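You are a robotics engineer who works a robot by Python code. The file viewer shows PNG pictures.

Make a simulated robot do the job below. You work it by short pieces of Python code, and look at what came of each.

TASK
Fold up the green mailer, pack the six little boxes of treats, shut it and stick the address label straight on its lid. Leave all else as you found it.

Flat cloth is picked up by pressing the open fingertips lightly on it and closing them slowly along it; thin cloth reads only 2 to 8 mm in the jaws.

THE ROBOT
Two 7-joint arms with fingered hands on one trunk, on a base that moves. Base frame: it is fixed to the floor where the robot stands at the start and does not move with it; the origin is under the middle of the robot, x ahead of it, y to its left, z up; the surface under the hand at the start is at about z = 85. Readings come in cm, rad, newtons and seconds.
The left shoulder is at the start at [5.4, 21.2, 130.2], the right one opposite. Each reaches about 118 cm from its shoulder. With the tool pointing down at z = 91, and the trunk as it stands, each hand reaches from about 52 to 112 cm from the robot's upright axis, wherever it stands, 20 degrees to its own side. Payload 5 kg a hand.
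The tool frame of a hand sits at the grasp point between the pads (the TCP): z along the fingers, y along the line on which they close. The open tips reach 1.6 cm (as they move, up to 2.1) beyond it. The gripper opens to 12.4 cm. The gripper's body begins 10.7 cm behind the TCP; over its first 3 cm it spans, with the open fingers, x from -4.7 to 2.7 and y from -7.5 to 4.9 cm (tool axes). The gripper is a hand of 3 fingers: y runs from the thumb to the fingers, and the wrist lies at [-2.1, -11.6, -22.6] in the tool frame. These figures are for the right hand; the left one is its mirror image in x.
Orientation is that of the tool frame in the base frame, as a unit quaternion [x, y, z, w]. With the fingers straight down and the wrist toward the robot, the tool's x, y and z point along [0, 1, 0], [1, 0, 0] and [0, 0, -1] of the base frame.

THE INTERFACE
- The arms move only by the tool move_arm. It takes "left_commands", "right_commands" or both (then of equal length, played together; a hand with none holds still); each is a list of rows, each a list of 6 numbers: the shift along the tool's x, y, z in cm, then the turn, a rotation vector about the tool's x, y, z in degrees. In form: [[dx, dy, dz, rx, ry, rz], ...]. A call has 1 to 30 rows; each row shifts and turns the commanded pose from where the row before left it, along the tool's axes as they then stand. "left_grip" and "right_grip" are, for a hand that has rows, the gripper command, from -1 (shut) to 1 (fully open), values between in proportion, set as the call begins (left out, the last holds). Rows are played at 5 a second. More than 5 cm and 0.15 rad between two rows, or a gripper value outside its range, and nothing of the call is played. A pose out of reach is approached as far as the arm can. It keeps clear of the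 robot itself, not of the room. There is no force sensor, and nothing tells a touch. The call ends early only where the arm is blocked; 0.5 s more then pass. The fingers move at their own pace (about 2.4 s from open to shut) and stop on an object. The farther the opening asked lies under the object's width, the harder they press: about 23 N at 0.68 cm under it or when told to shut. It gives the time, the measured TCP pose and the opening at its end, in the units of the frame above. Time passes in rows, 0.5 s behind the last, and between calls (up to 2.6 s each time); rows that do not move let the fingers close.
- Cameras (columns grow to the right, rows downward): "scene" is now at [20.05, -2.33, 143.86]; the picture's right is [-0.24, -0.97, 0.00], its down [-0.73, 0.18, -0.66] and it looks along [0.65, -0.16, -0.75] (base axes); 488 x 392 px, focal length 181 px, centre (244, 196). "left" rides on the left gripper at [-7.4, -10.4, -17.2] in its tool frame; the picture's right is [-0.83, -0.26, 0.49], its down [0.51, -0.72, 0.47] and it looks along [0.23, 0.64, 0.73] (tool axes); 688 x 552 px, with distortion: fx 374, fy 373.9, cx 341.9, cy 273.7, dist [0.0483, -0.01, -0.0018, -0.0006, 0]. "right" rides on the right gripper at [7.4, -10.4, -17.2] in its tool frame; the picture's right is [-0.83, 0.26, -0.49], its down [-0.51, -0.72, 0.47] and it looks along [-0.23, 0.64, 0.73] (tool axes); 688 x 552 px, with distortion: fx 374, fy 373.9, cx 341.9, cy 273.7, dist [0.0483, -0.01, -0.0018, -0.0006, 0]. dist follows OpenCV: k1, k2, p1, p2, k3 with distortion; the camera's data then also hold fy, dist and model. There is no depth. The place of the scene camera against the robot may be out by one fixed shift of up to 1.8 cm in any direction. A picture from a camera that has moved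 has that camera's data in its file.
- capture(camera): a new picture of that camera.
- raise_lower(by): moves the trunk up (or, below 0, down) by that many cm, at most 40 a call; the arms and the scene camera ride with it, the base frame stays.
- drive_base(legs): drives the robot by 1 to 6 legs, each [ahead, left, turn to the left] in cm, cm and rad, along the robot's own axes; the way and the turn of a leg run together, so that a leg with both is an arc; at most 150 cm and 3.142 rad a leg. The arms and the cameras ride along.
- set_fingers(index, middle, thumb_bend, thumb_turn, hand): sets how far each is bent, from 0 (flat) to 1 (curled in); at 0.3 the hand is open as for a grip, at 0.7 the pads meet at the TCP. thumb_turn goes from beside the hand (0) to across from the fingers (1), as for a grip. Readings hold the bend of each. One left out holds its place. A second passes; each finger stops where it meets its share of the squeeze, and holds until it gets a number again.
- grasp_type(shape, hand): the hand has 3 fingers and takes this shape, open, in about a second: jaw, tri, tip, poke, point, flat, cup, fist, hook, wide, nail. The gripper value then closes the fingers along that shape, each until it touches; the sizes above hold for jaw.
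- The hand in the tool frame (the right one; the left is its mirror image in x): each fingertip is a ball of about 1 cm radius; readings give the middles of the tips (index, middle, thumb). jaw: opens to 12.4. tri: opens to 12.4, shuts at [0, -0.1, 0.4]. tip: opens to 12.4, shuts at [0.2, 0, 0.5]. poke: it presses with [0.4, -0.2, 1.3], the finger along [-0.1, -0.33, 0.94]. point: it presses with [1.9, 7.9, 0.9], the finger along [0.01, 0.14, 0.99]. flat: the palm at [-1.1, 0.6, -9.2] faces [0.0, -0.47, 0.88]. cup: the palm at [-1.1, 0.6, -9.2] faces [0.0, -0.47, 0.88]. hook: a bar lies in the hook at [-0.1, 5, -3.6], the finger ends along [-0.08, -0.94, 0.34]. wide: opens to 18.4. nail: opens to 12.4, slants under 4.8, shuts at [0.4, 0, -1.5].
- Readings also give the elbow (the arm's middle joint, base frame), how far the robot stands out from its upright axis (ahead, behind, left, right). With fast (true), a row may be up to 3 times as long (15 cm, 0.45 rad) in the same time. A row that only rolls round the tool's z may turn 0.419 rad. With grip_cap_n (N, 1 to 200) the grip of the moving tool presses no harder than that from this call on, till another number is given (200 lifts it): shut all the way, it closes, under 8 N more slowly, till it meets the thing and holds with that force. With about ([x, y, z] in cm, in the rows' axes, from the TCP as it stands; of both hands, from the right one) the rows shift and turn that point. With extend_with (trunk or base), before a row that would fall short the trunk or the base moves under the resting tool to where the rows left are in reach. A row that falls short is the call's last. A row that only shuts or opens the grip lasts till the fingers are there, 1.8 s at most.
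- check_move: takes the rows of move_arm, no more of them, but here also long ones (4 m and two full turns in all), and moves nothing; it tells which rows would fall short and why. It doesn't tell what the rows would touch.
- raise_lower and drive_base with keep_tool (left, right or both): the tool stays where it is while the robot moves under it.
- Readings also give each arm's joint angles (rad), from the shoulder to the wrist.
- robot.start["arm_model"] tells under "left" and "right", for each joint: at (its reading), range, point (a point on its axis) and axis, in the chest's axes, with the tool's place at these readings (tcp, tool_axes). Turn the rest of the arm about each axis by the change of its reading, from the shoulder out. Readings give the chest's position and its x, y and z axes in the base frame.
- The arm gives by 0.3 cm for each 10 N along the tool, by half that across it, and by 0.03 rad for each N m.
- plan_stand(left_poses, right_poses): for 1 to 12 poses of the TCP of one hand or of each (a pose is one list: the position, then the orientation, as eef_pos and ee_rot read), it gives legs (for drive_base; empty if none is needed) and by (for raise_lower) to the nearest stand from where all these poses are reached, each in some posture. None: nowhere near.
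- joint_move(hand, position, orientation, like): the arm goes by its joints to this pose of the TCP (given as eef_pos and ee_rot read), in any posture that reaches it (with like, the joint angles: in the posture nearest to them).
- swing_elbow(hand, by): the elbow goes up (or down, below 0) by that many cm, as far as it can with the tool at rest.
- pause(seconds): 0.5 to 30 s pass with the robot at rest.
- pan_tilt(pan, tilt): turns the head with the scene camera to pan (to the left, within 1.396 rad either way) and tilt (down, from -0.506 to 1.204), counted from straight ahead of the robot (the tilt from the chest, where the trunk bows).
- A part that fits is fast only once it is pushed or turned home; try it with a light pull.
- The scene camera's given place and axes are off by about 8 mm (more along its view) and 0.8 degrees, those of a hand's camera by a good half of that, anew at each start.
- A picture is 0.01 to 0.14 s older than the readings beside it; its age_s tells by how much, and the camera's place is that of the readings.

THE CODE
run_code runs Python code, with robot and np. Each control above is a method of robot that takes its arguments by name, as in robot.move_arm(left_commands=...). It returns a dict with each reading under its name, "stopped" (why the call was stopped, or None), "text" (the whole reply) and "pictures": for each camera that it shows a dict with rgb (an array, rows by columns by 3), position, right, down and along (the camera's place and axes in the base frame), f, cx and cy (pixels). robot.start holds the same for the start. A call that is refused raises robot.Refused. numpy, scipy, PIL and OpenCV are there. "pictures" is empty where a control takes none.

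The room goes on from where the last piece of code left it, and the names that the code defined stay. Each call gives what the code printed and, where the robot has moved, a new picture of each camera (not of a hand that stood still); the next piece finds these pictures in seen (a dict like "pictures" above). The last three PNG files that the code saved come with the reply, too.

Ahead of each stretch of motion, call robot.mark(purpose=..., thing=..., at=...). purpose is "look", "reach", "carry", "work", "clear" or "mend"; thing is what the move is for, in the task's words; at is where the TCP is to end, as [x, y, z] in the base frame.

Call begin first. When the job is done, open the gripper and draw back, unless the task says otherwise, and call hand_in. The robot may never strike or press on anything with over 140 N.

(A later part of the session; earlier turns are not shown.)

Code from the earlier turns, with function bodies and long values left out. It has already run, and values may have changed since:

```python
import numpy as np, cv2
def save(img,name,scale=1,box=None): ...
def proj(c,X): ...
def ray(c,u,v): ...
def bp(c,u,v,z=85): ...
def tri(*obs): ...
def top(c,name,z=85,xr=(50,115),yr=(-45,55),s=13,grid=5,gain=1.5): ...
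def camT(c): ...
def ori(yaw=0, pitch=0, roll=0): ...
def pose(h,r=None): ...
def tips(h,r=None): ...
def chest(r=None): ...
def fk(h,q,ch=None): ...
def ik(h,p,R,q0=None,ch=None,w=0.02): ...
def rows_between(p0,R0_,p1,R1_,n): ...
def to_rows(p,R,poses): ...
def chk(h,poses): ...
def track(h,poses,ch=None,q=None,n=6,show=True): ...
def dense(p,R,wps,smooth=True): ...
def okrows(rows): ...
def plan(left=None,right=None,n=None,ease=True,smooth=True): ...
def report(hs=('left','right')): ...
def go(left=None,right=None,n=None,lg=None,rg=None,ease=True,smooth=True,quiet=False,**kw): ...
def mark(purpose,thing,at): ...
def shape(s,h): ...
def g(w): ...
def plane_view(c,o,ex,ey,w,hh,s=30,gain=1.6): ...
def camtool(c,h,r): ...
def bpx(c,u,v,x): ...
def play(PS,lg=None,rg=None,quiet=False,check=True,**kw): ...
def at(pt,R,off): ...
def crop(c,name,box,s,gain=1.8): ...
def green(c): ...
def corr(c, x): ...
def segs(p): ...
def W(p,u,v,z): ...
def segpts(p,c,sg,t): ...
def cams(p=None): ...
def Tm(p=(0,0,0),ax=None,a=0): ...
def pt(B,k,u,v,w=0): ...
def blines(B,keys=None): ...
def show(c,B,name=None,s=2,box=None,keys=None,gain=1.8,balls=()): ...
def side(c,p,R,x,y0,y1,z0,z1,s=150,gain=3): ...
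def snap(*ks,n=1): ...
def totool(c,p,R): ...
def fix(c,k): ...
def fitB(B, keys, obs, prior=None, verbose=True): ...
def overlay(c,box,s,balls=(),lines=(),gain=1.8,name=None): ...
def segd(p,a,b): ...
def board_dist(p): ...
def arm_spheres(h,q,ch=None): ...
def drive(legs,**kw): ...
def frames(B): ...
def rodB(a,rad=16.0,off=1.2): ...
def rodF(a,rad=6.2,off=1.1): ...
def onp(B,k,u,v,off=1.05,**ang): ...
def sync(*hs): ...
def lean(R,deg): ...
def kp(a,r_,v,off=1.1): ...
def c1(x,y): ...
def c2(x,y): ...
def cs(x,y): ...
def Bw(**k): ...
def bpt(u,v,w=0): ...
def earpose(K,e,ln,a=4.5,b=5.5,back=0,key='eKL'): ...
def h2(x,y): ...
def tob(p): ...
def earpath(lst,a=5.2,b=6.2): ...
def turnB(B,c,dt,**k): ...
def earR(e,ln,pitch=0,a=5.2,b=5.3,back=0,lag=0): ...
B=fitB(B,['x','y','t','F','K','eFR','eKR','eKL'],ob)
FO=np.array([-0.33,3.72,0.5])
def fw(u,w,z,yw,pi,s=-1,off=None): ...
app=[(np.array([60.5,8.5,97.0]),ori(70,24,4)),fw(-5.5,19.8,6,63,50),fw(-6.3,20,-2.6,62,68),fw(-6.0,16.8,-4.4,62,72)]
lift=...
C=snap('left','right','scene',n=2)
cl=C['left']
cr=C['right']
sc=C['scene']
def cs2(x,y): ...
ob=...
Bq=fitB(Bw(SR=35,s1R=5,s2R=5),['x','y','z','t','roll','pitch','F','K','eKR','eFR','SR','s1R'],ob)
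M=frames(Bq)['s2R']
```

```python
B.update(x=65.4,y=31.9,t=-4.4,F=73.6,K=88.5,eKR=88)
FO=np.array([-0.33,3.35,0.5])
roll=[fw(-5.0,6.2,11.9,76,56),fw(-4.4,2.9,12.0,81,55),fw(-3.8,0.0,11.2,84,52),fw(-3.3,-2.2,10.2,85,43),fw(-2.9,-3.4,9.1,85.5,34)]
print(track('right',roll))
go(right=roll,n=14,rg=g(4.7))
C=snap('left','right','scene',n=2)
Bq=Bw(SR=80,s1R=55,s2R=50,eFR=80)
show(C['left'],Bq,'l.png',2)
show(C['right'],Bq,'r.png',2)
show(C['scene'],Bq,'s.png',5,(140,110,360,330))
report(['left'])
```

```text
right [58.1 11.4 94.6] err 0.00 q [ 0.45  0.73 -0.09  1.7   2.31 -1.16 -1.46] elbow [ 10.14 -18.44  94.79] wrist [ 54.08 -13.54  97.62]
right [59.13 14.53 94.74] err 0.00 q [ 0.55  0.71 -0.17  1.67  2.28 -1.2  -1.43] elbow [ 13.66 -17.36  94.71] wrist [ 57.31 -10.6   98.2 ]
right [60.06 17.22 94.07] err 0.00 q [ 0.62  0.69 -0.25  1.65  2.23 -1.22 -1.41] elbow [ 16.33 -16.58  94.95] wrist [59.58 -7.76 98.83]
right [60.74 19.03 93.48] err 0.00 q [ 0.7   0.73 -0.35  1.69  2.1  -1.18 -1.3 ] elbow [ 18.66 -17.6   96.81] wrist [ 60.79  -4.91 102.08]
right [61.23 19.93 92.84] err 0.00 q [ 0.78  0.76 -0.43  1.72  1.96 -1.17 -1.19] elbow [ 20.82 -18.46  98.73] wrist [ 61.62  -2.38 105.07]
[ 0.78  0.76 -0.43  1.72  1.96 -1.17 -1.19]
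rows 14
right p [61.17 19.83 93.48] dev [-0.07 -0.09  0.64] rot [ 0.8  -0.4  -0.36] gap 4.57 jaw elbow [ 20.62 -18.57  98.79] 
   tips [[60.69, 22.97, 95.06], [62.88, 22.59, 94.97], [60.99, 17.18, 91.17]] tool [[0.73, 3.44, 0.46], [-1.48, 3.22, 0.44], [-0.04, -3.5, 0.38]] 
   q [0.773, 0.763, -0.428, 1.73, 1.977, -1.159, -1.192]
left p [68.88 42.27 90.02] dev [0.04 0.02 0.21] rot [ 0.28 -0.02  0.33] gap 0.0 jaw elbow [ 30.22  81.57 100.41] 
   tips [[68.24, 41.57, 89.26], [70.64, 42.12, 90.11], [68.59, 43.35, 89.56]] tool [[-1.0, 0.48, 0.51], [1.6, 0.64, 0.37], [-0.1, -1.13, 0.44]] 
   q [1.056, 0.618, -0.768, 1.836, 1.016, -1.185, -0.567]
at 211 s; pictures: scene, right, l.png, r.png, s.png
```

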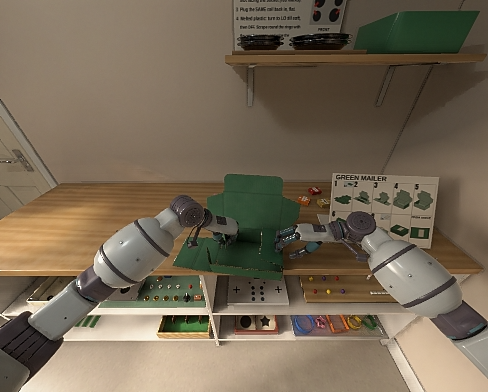

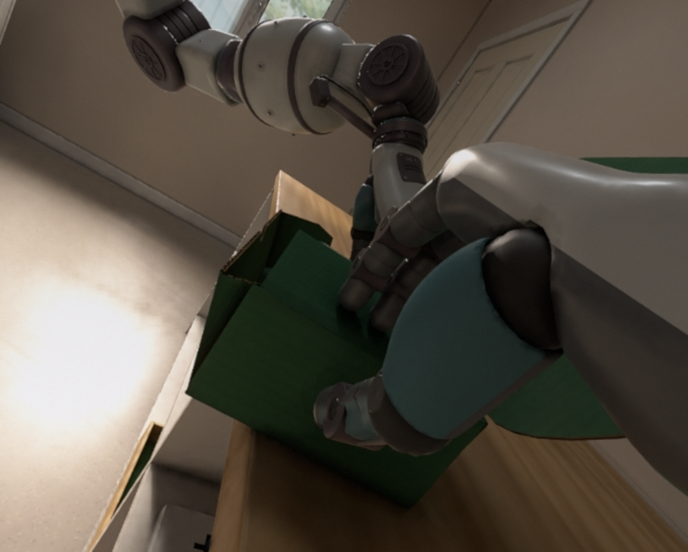

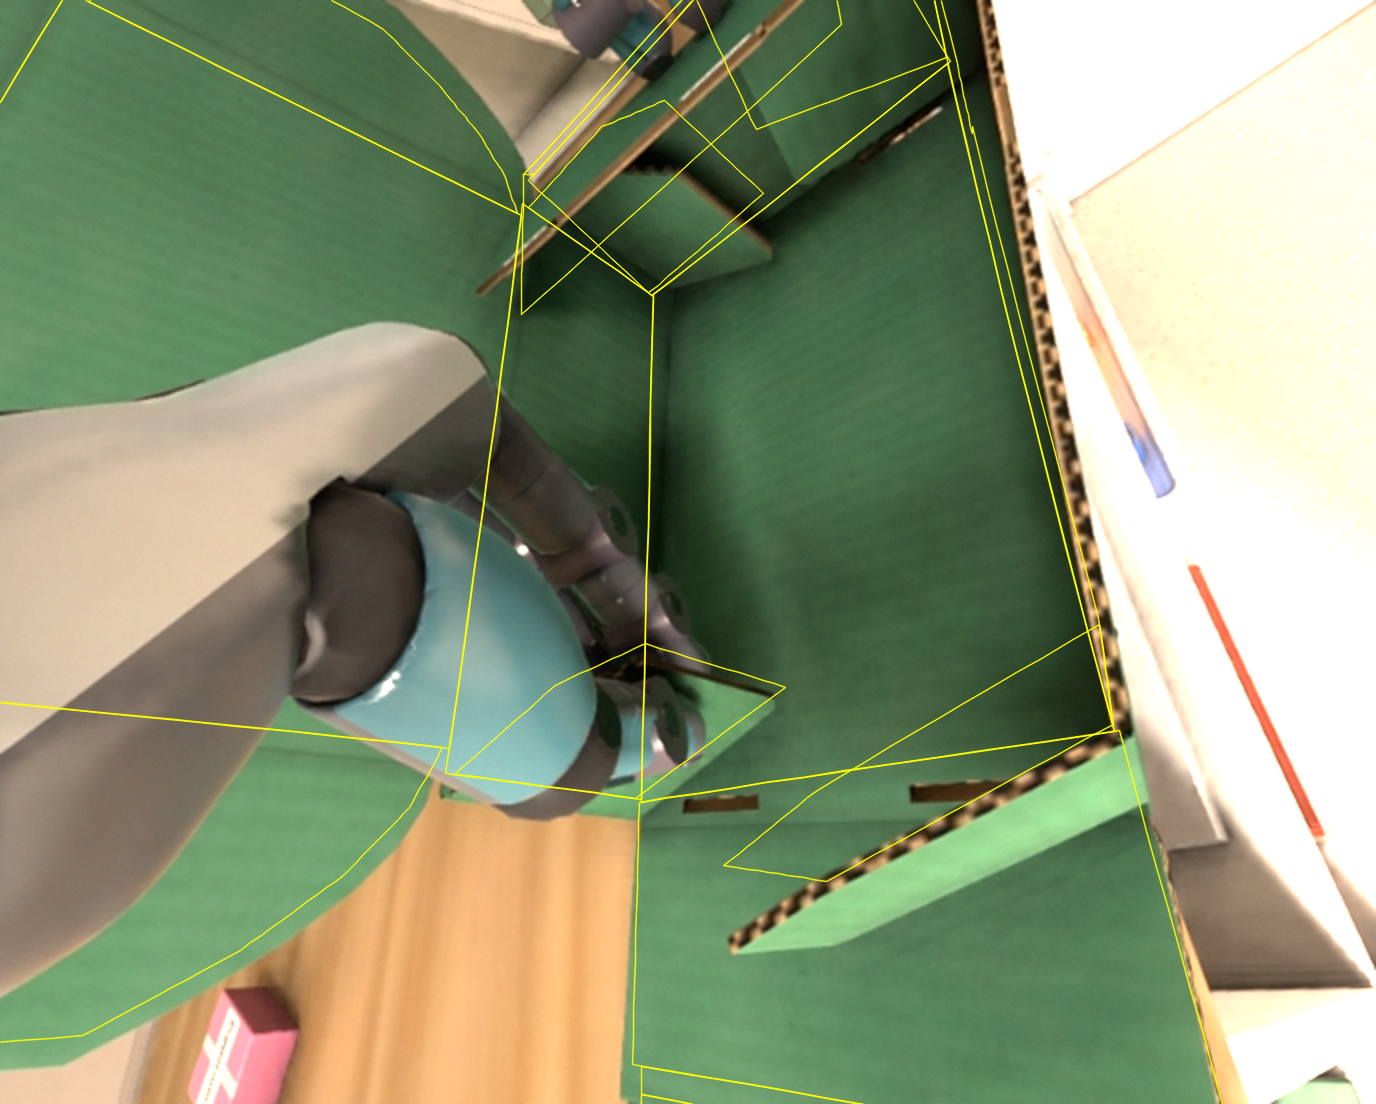

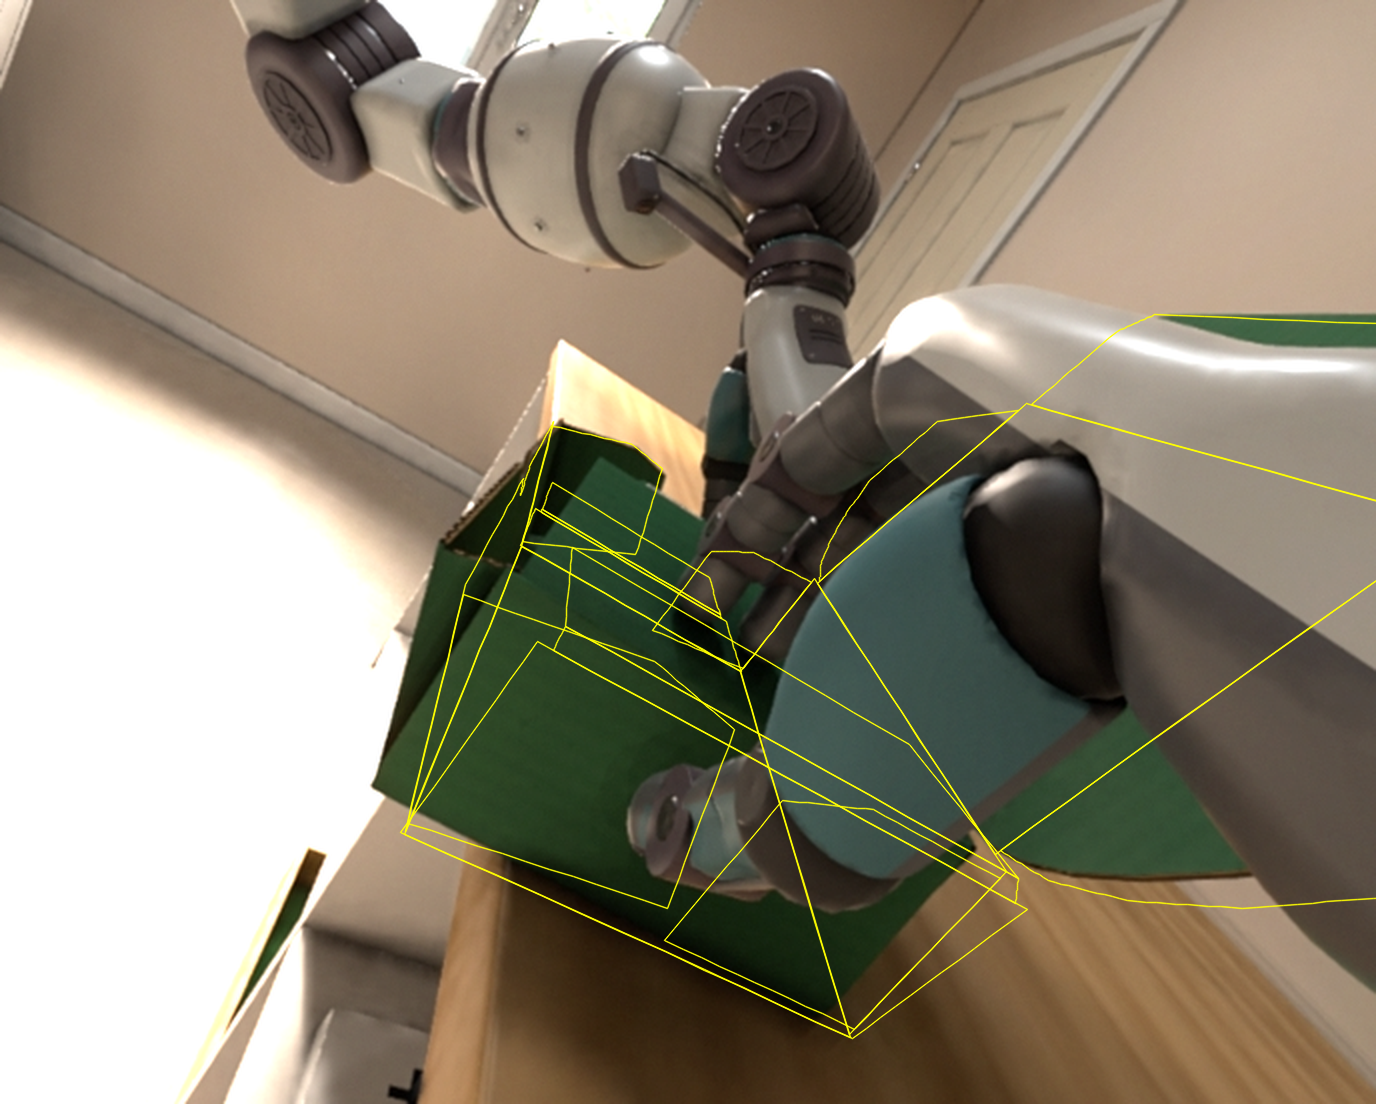

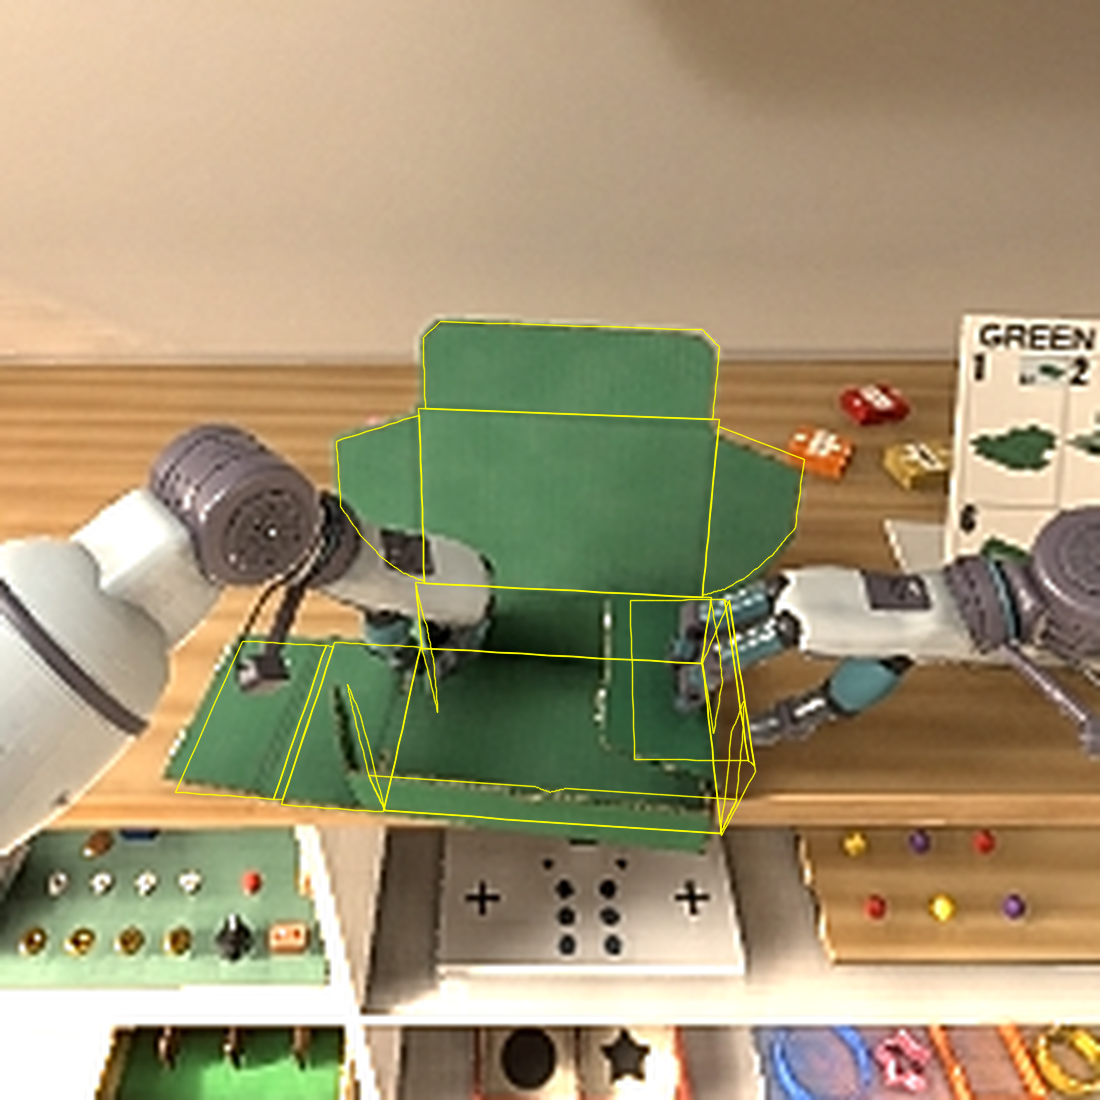

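```python
cl=C['left'];cr=C['right'];sc=C['scene']
ob=[(cr,'base',-8.1,-12.6,*h2(373,786)),(cr,'base',8.1,-12.6,*h2(832,1012)),(cr,'SR',-8.2,-7.9,*h2(500,566)),(cr,'SR',8.2,-7.9,*h2(975,848)),(cr,'s2R',-7.65,-7.75,*h2(600,458)),(cr,'F',-7.84,-12.5,*h2(441,543)),(cr,'F',-7.84,12.5,*h2(560,420)),
(cl,'base',4.3,12.1,*h2(721,803)),(cl,'base',-4.3,-12.1,*h2(902,135)),(cl,'base',8.1,-12.6,*h2(674,288)),(cl,'s2R',7.65,-7.75,*h2(478,295)),(cl,'eKR',6.3,-7.75,*h2(682,170)),(cl,'eKR',0.6,-7.75,*h2(772,252)),(cl,'F',-7.84,12.5,*h2(1130,732)),(cl,'SL',8.2,7.9,*h2(622,1098)),(cl,'eFR',-0.6,-7.75,*h2(793,182)),(cl,'K',7.85,12.5,*h2(442,797))]
Bq=fitB(Bw(SR=90,s1R=40,s2R=35,t=-8,eKR=110,eFR=90),['x','y','t','F','K','eKR','eFR','SR','s1R','s2R'],ob)
M=frames(Bq)['s2R']
for t_ in tips('right'): print(np.round(np.linalg.inv(M)@np.r_[t_,1],2), np.round(np.linalg.inv(frames(Bq)['base'])@np.r_[t_,1],2))
show(C['left'],Bq,'l.png',5,(220,0,500,180),gain=2.5)
show(C['right'],Bq,'r.png',4,(170,190,500,520),gain=3)
crop(C['left'],'l2.png',(220,0,500,180),5,2.5)
```

```text
{'x': 64.75, 'y': 33.11, 't': -7.42, 'F': 74.35, 'K': 88.81, 'eKR': 113.24, 'eFR': 107.26, 'SR': 86.27, 's1R': 66.66, 's2R': 12.44} res [  1.5  -3.9 -10.6  -5.4   1.4   3.6  -3.5  -0.4  -4.3   0.3  -2.6  -2.9  -1.5  -1.8  -0.3  -0.2  -3.1   2.9  -0.8   1.3  -1.   -0.6  -2.4  -1.4
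   2.1   1.4  -1.6  -1.1   1.3  -3.6  -1.4   0.6   1.3  -0. ]
[-2.71 -2.27 -1.12  1.  ] [ -2.71 -10.57   9.86   1.  ]
[-0.49 -2.16 -1.05  1.  ] [ -0.49 -10.67   9.77   1.  ]
[-1.66  4.23  1.2   1.  ] [ -1.66 -16.28   5.97   1.  ]
at 211 s; pictures: l.png, r.png, l2.png
```

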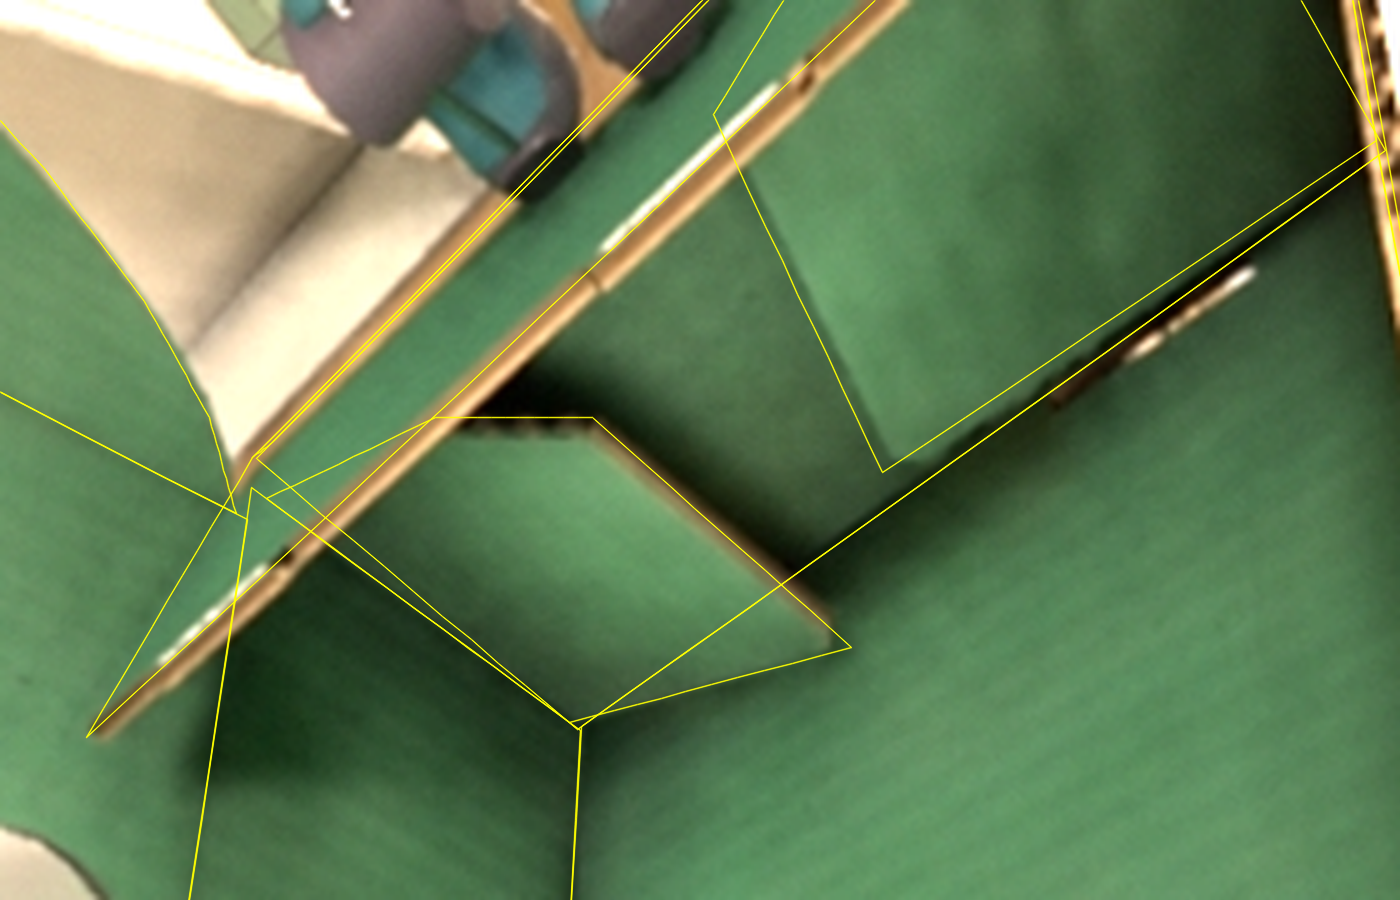

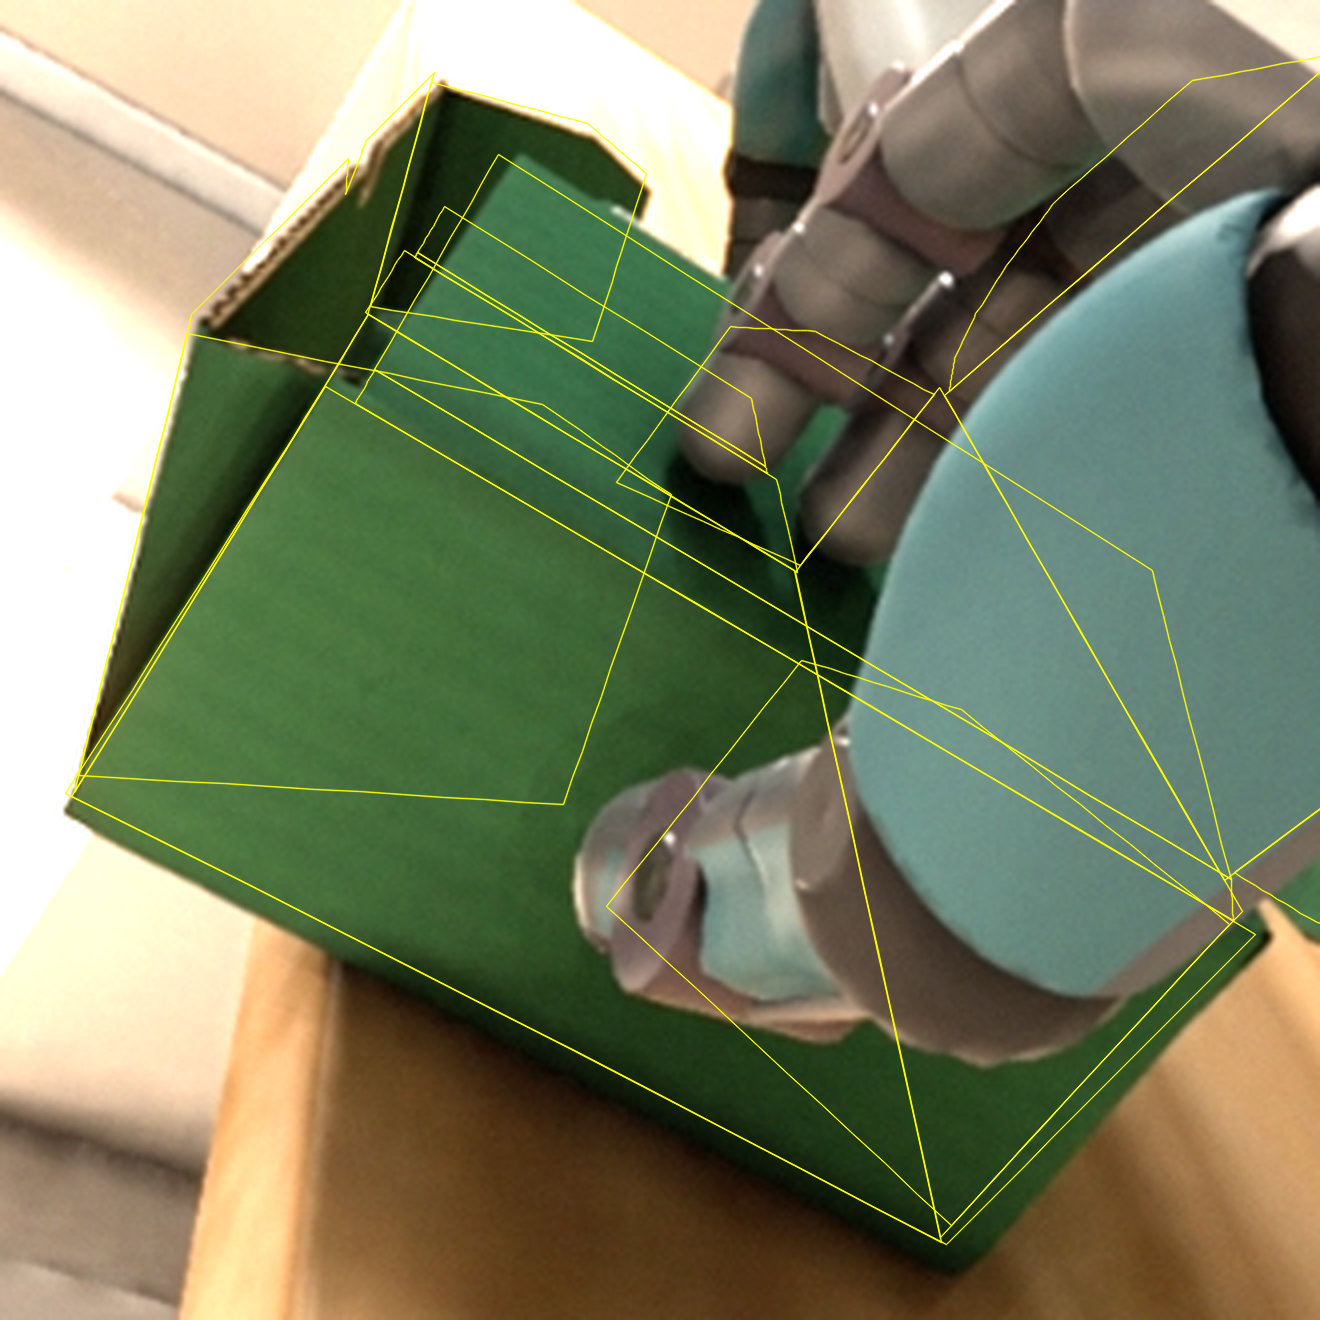

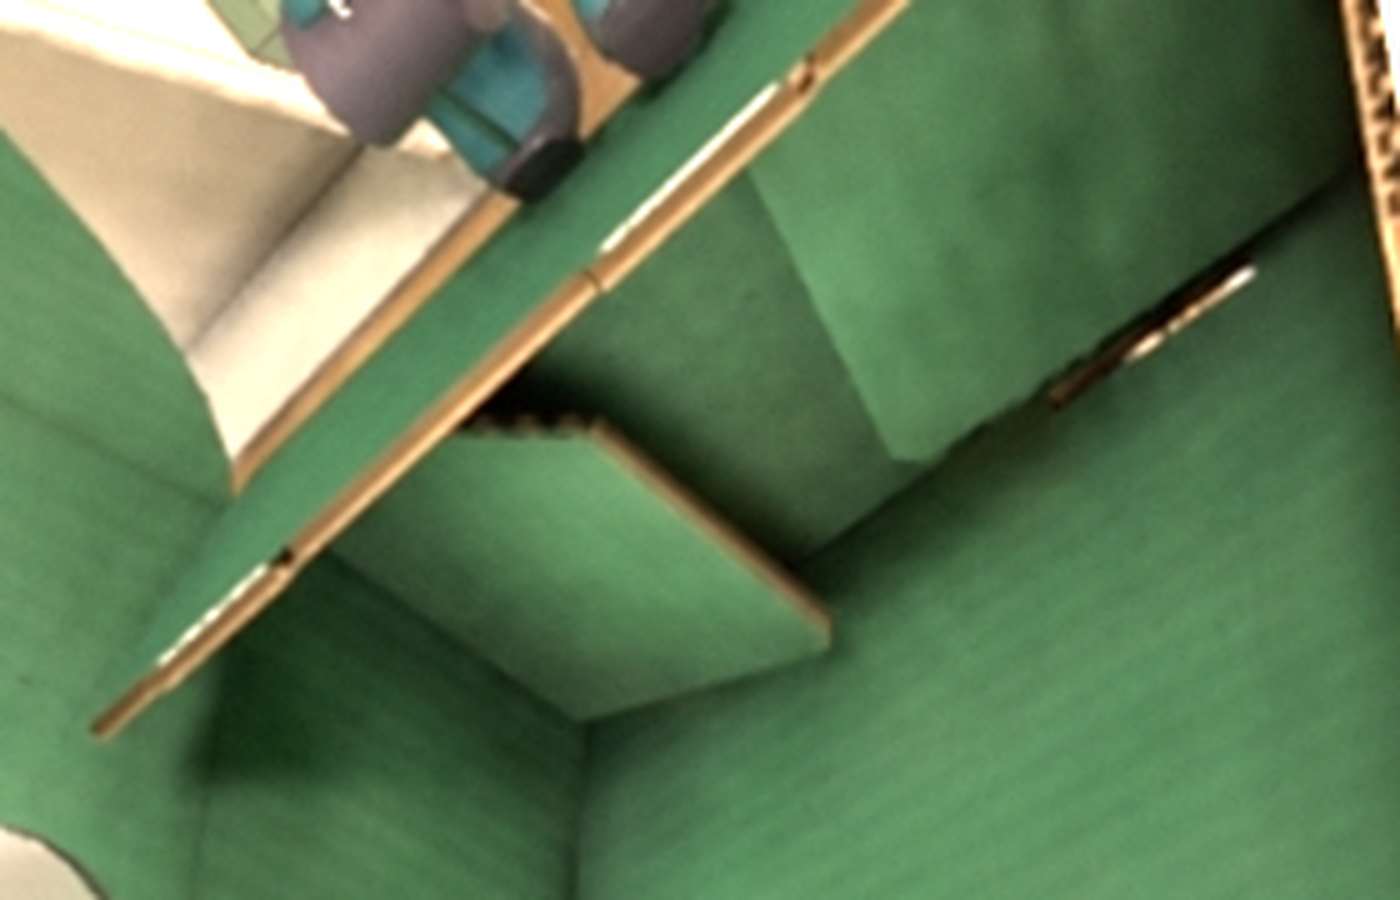

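```python
B.update({k:Bq[k] for k in ('x','y','t','F','K','eKR','eFR')})
w=[fw(-1.5,-2.9,10.0,84.5,34),fw(-1.4,-4.5,10.1,83.5,34),fw(-1.4,-4.7,9.0,83,31),fw(-1.4,-4.7,7.4,83,27)]
mark('work','right side panel of the mailer: press the inner wall down over the ears',w[-1][0])
go(right=w,n=10)
C=snap('left','right','scene',n=2)
Bq=Bw(SR=90,s1R=60,s2R=40)
for t_ in tips('right'): print(np.round(tob(t_),2))
show(C['left'],Bq,'l.png',2)
show(C['right'],Bq,'r.png',2,gain=2.5)
report(['left'])
```

```text
rows 10
right p [61.73 22.3  92.71] dev [ 0.11 -0.01  1.19] rot [ 1.75 -0.88 -0.24] gap 4.87 jaw elbow [ 22.   -18.7   99.67] 
   tips [[61.27, 25.58, 94.1], [63.67, 25.49, 94.08], [61.43, 19.43, 90.69]] tool [[0.85, 3.48, 0.32], [-1.54, 3.64, 0.46], [-0.04, -3.5, 0.38]] 
   q [0.822, 0.768, -0.511, 1.78, 1.834, -1.087, -1.061]
[-2.47 -7.91  8.9 ]
[-0.08 -7.69  8.88]
[ -1.53 -13.99   5.49]
left p [68.79 42.21 90.06] dev [-0.06 -0.03  0.25] rot [0.17 0.06 0.09] gap 0.0 jaw elbow [ 30.09  80.97 100.72] 
   tips [[68.68, 41.52, 89.52], [70.56, 41.99, 90.16], [68.78, 43.44, 89.91]] tool [[-0.43, 0.63, 0.44], [1.61, 0.71, 0.36], [0.29, -1.18, 0.23]] 
   q [1.054, 0.616, -0.768, 1.833, 1.019, -1.183, -0.571]
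at 214 s; pictures: scene, right, l.png, r.png
```

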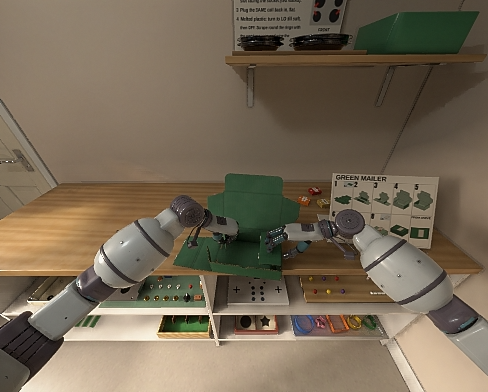

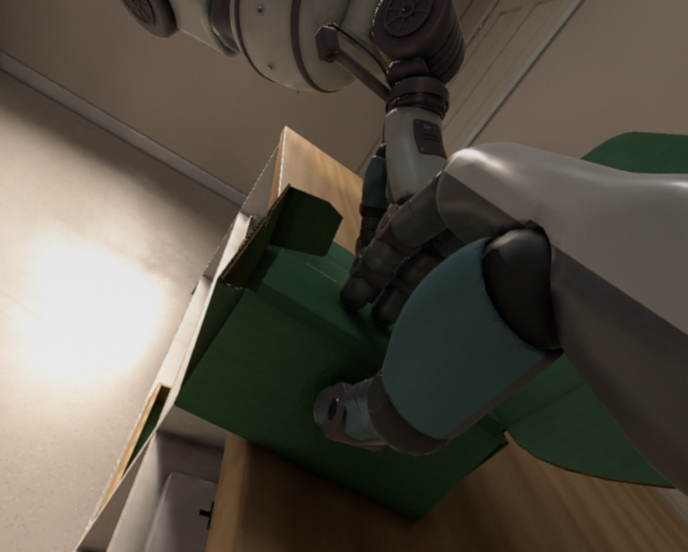

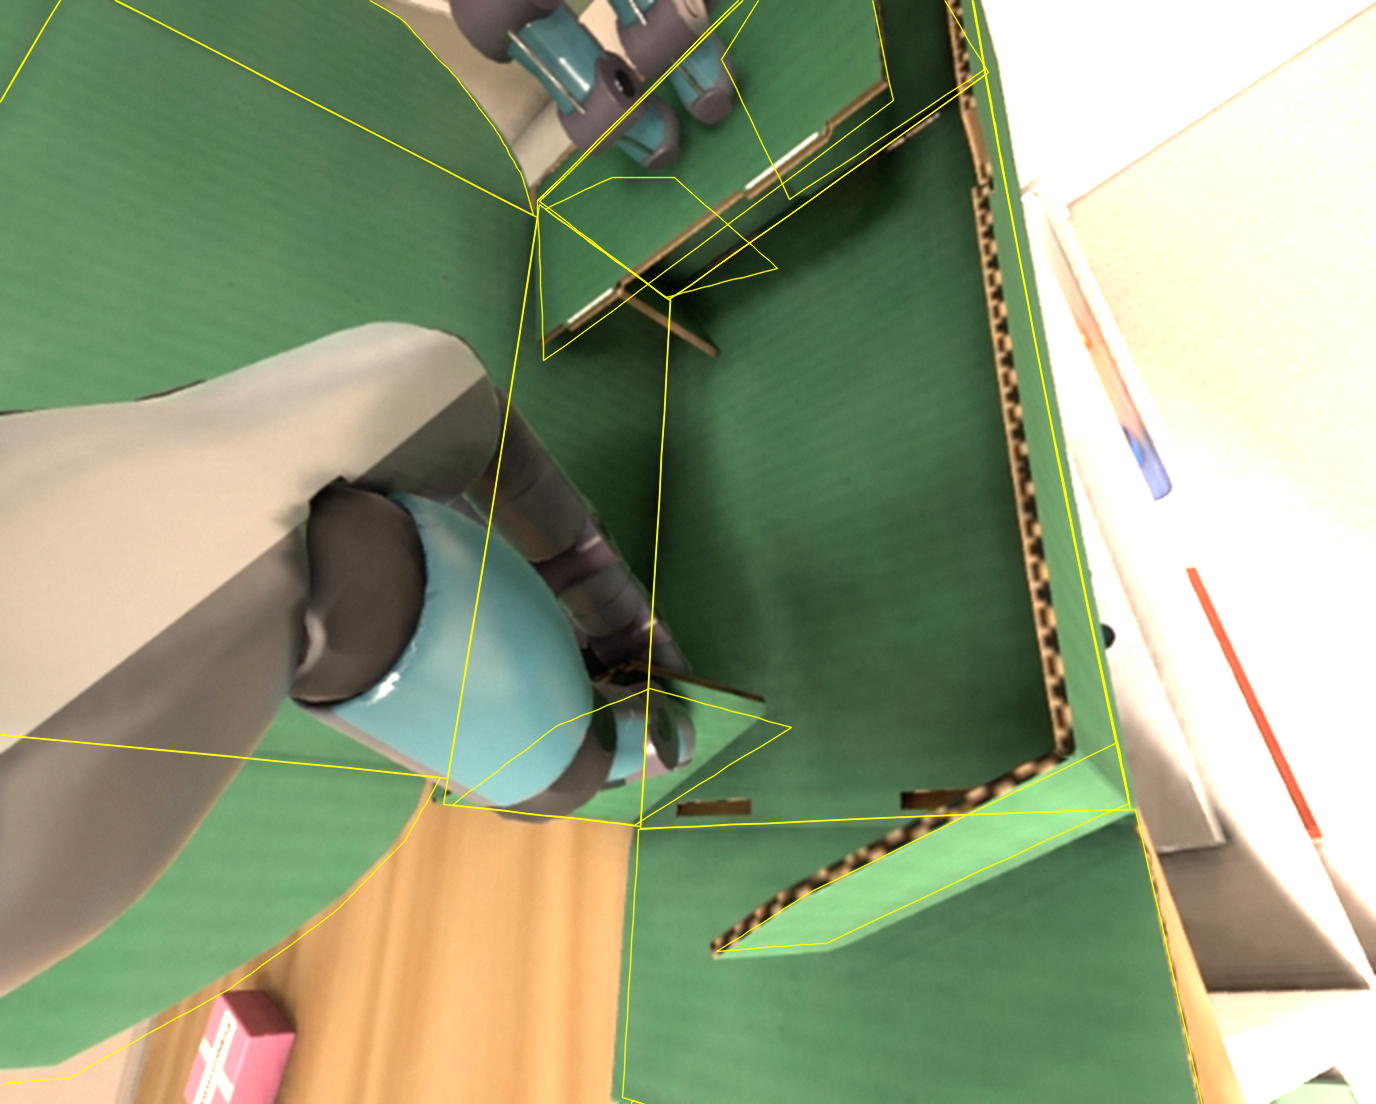

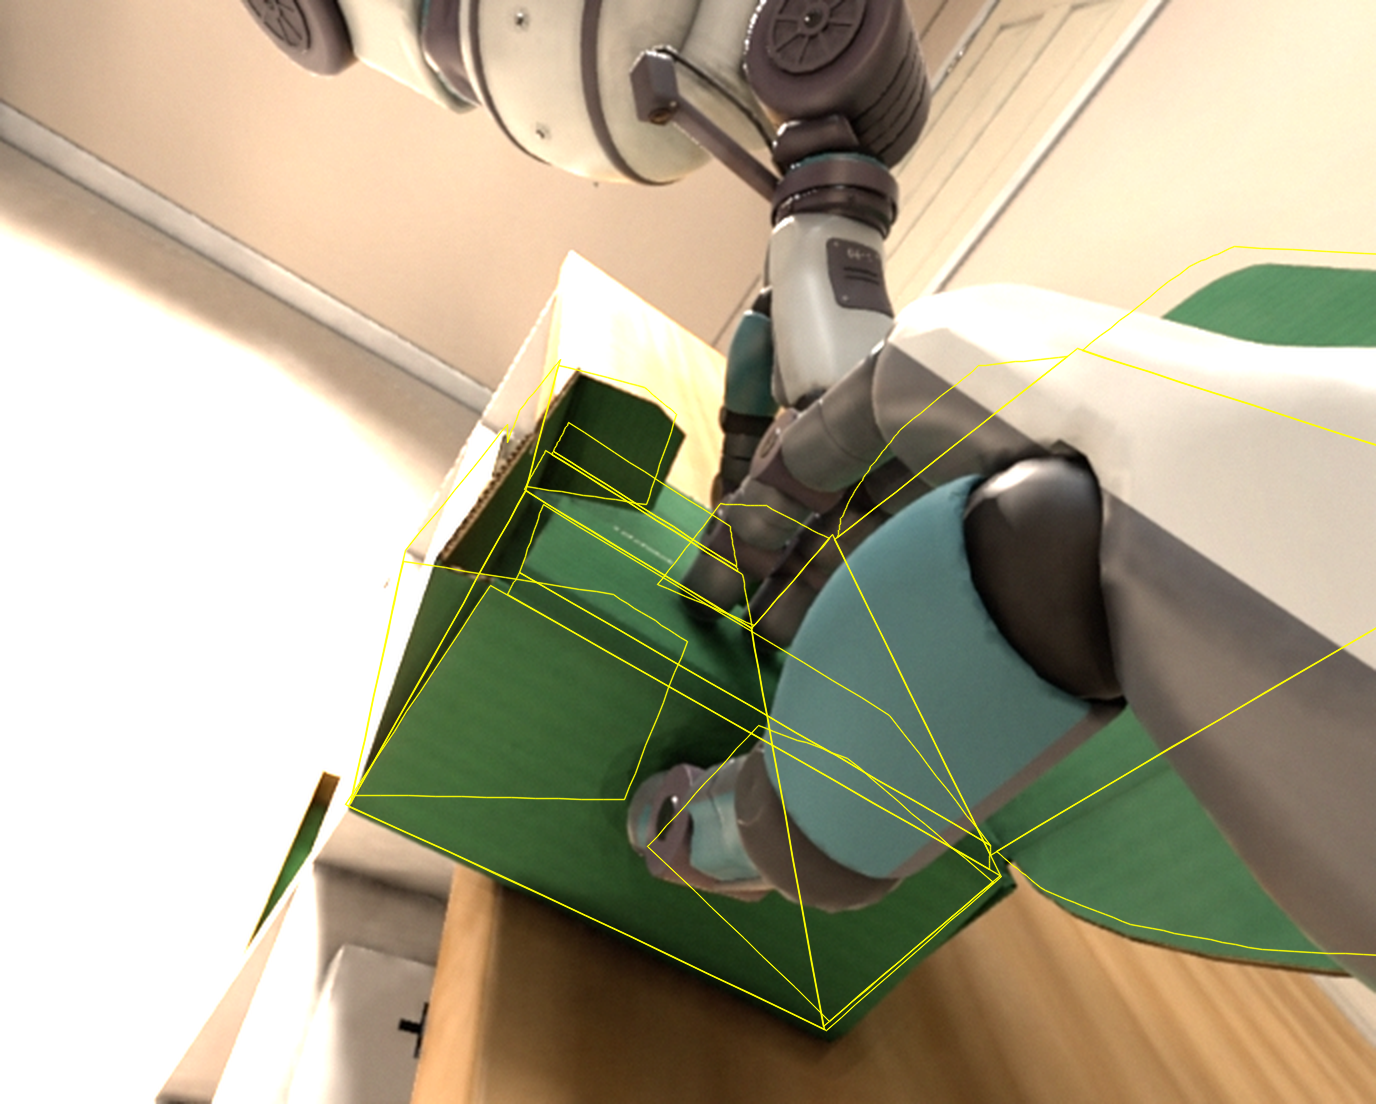

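```python
cl=C['left'];cr=C['right']
ob=[(cr,'base',-8.1,-12.6,*h2(351,806)),(cr,'SR',-8.2,-7.9,*h2(490,581)),(cr,'SR',8.2,-7.9,*h2(1012,886)),(cr,'F',-7.84,-12.5,*h2(438,563)),(cr,'F',-7.84,12.5,*h2(580,370)),
(cl,'base',4.3,12.1,*h2(714,807)),(cl,'s2R',7.65,-7.75,*h2(541,345)),(cl,'s2R',-7.65,-7.75,*h2(888,82)),(cl,'eKR',0.6,-7.75,*h2(718,353)),(cl,'F',-7.84,12.5,*h2(1068,755)),(cl,'K',7.85,12.5,*h2(434,800)),(cl,'base',-8.1,12.6,*h2(1130,808))]
Bq=fitB(Bw(SR=90,s1R=70,s2R=30,F=81,eKR=150,eFR=120),['x','y','t','F','K','eKR','SR','s1R','s2R'],ob)
show(C['left'],Bq,'l.png',6,(300,0,500,190),gain=5)
show(C['right'],Bq,'r.png',10,(190,240,320,350),gain=4)
crop(C['left'],'l2.png',(300,0,500,190),6,6)
```

```text
{'x': 64.79, 'y': 33.12, 't': -7.47, 'F': 79.1, 'K': 84.71, 'eKR': 144.84, 'SR': 88.02, 's1R': 22.29, 's2R': 80.61} res [-0.3  0.  -0.7  4.8 -2.9 -0.6 -1.5 -1.7 -3.6 -2.6  1.4  1.4  1.  -0.  -2.4  0.5  0.4  0.2 -2.8 -5.6 -0.1  2.9 -0.8  1.4]
at 214 s; pictures: l.png, r.png, l2.png
```

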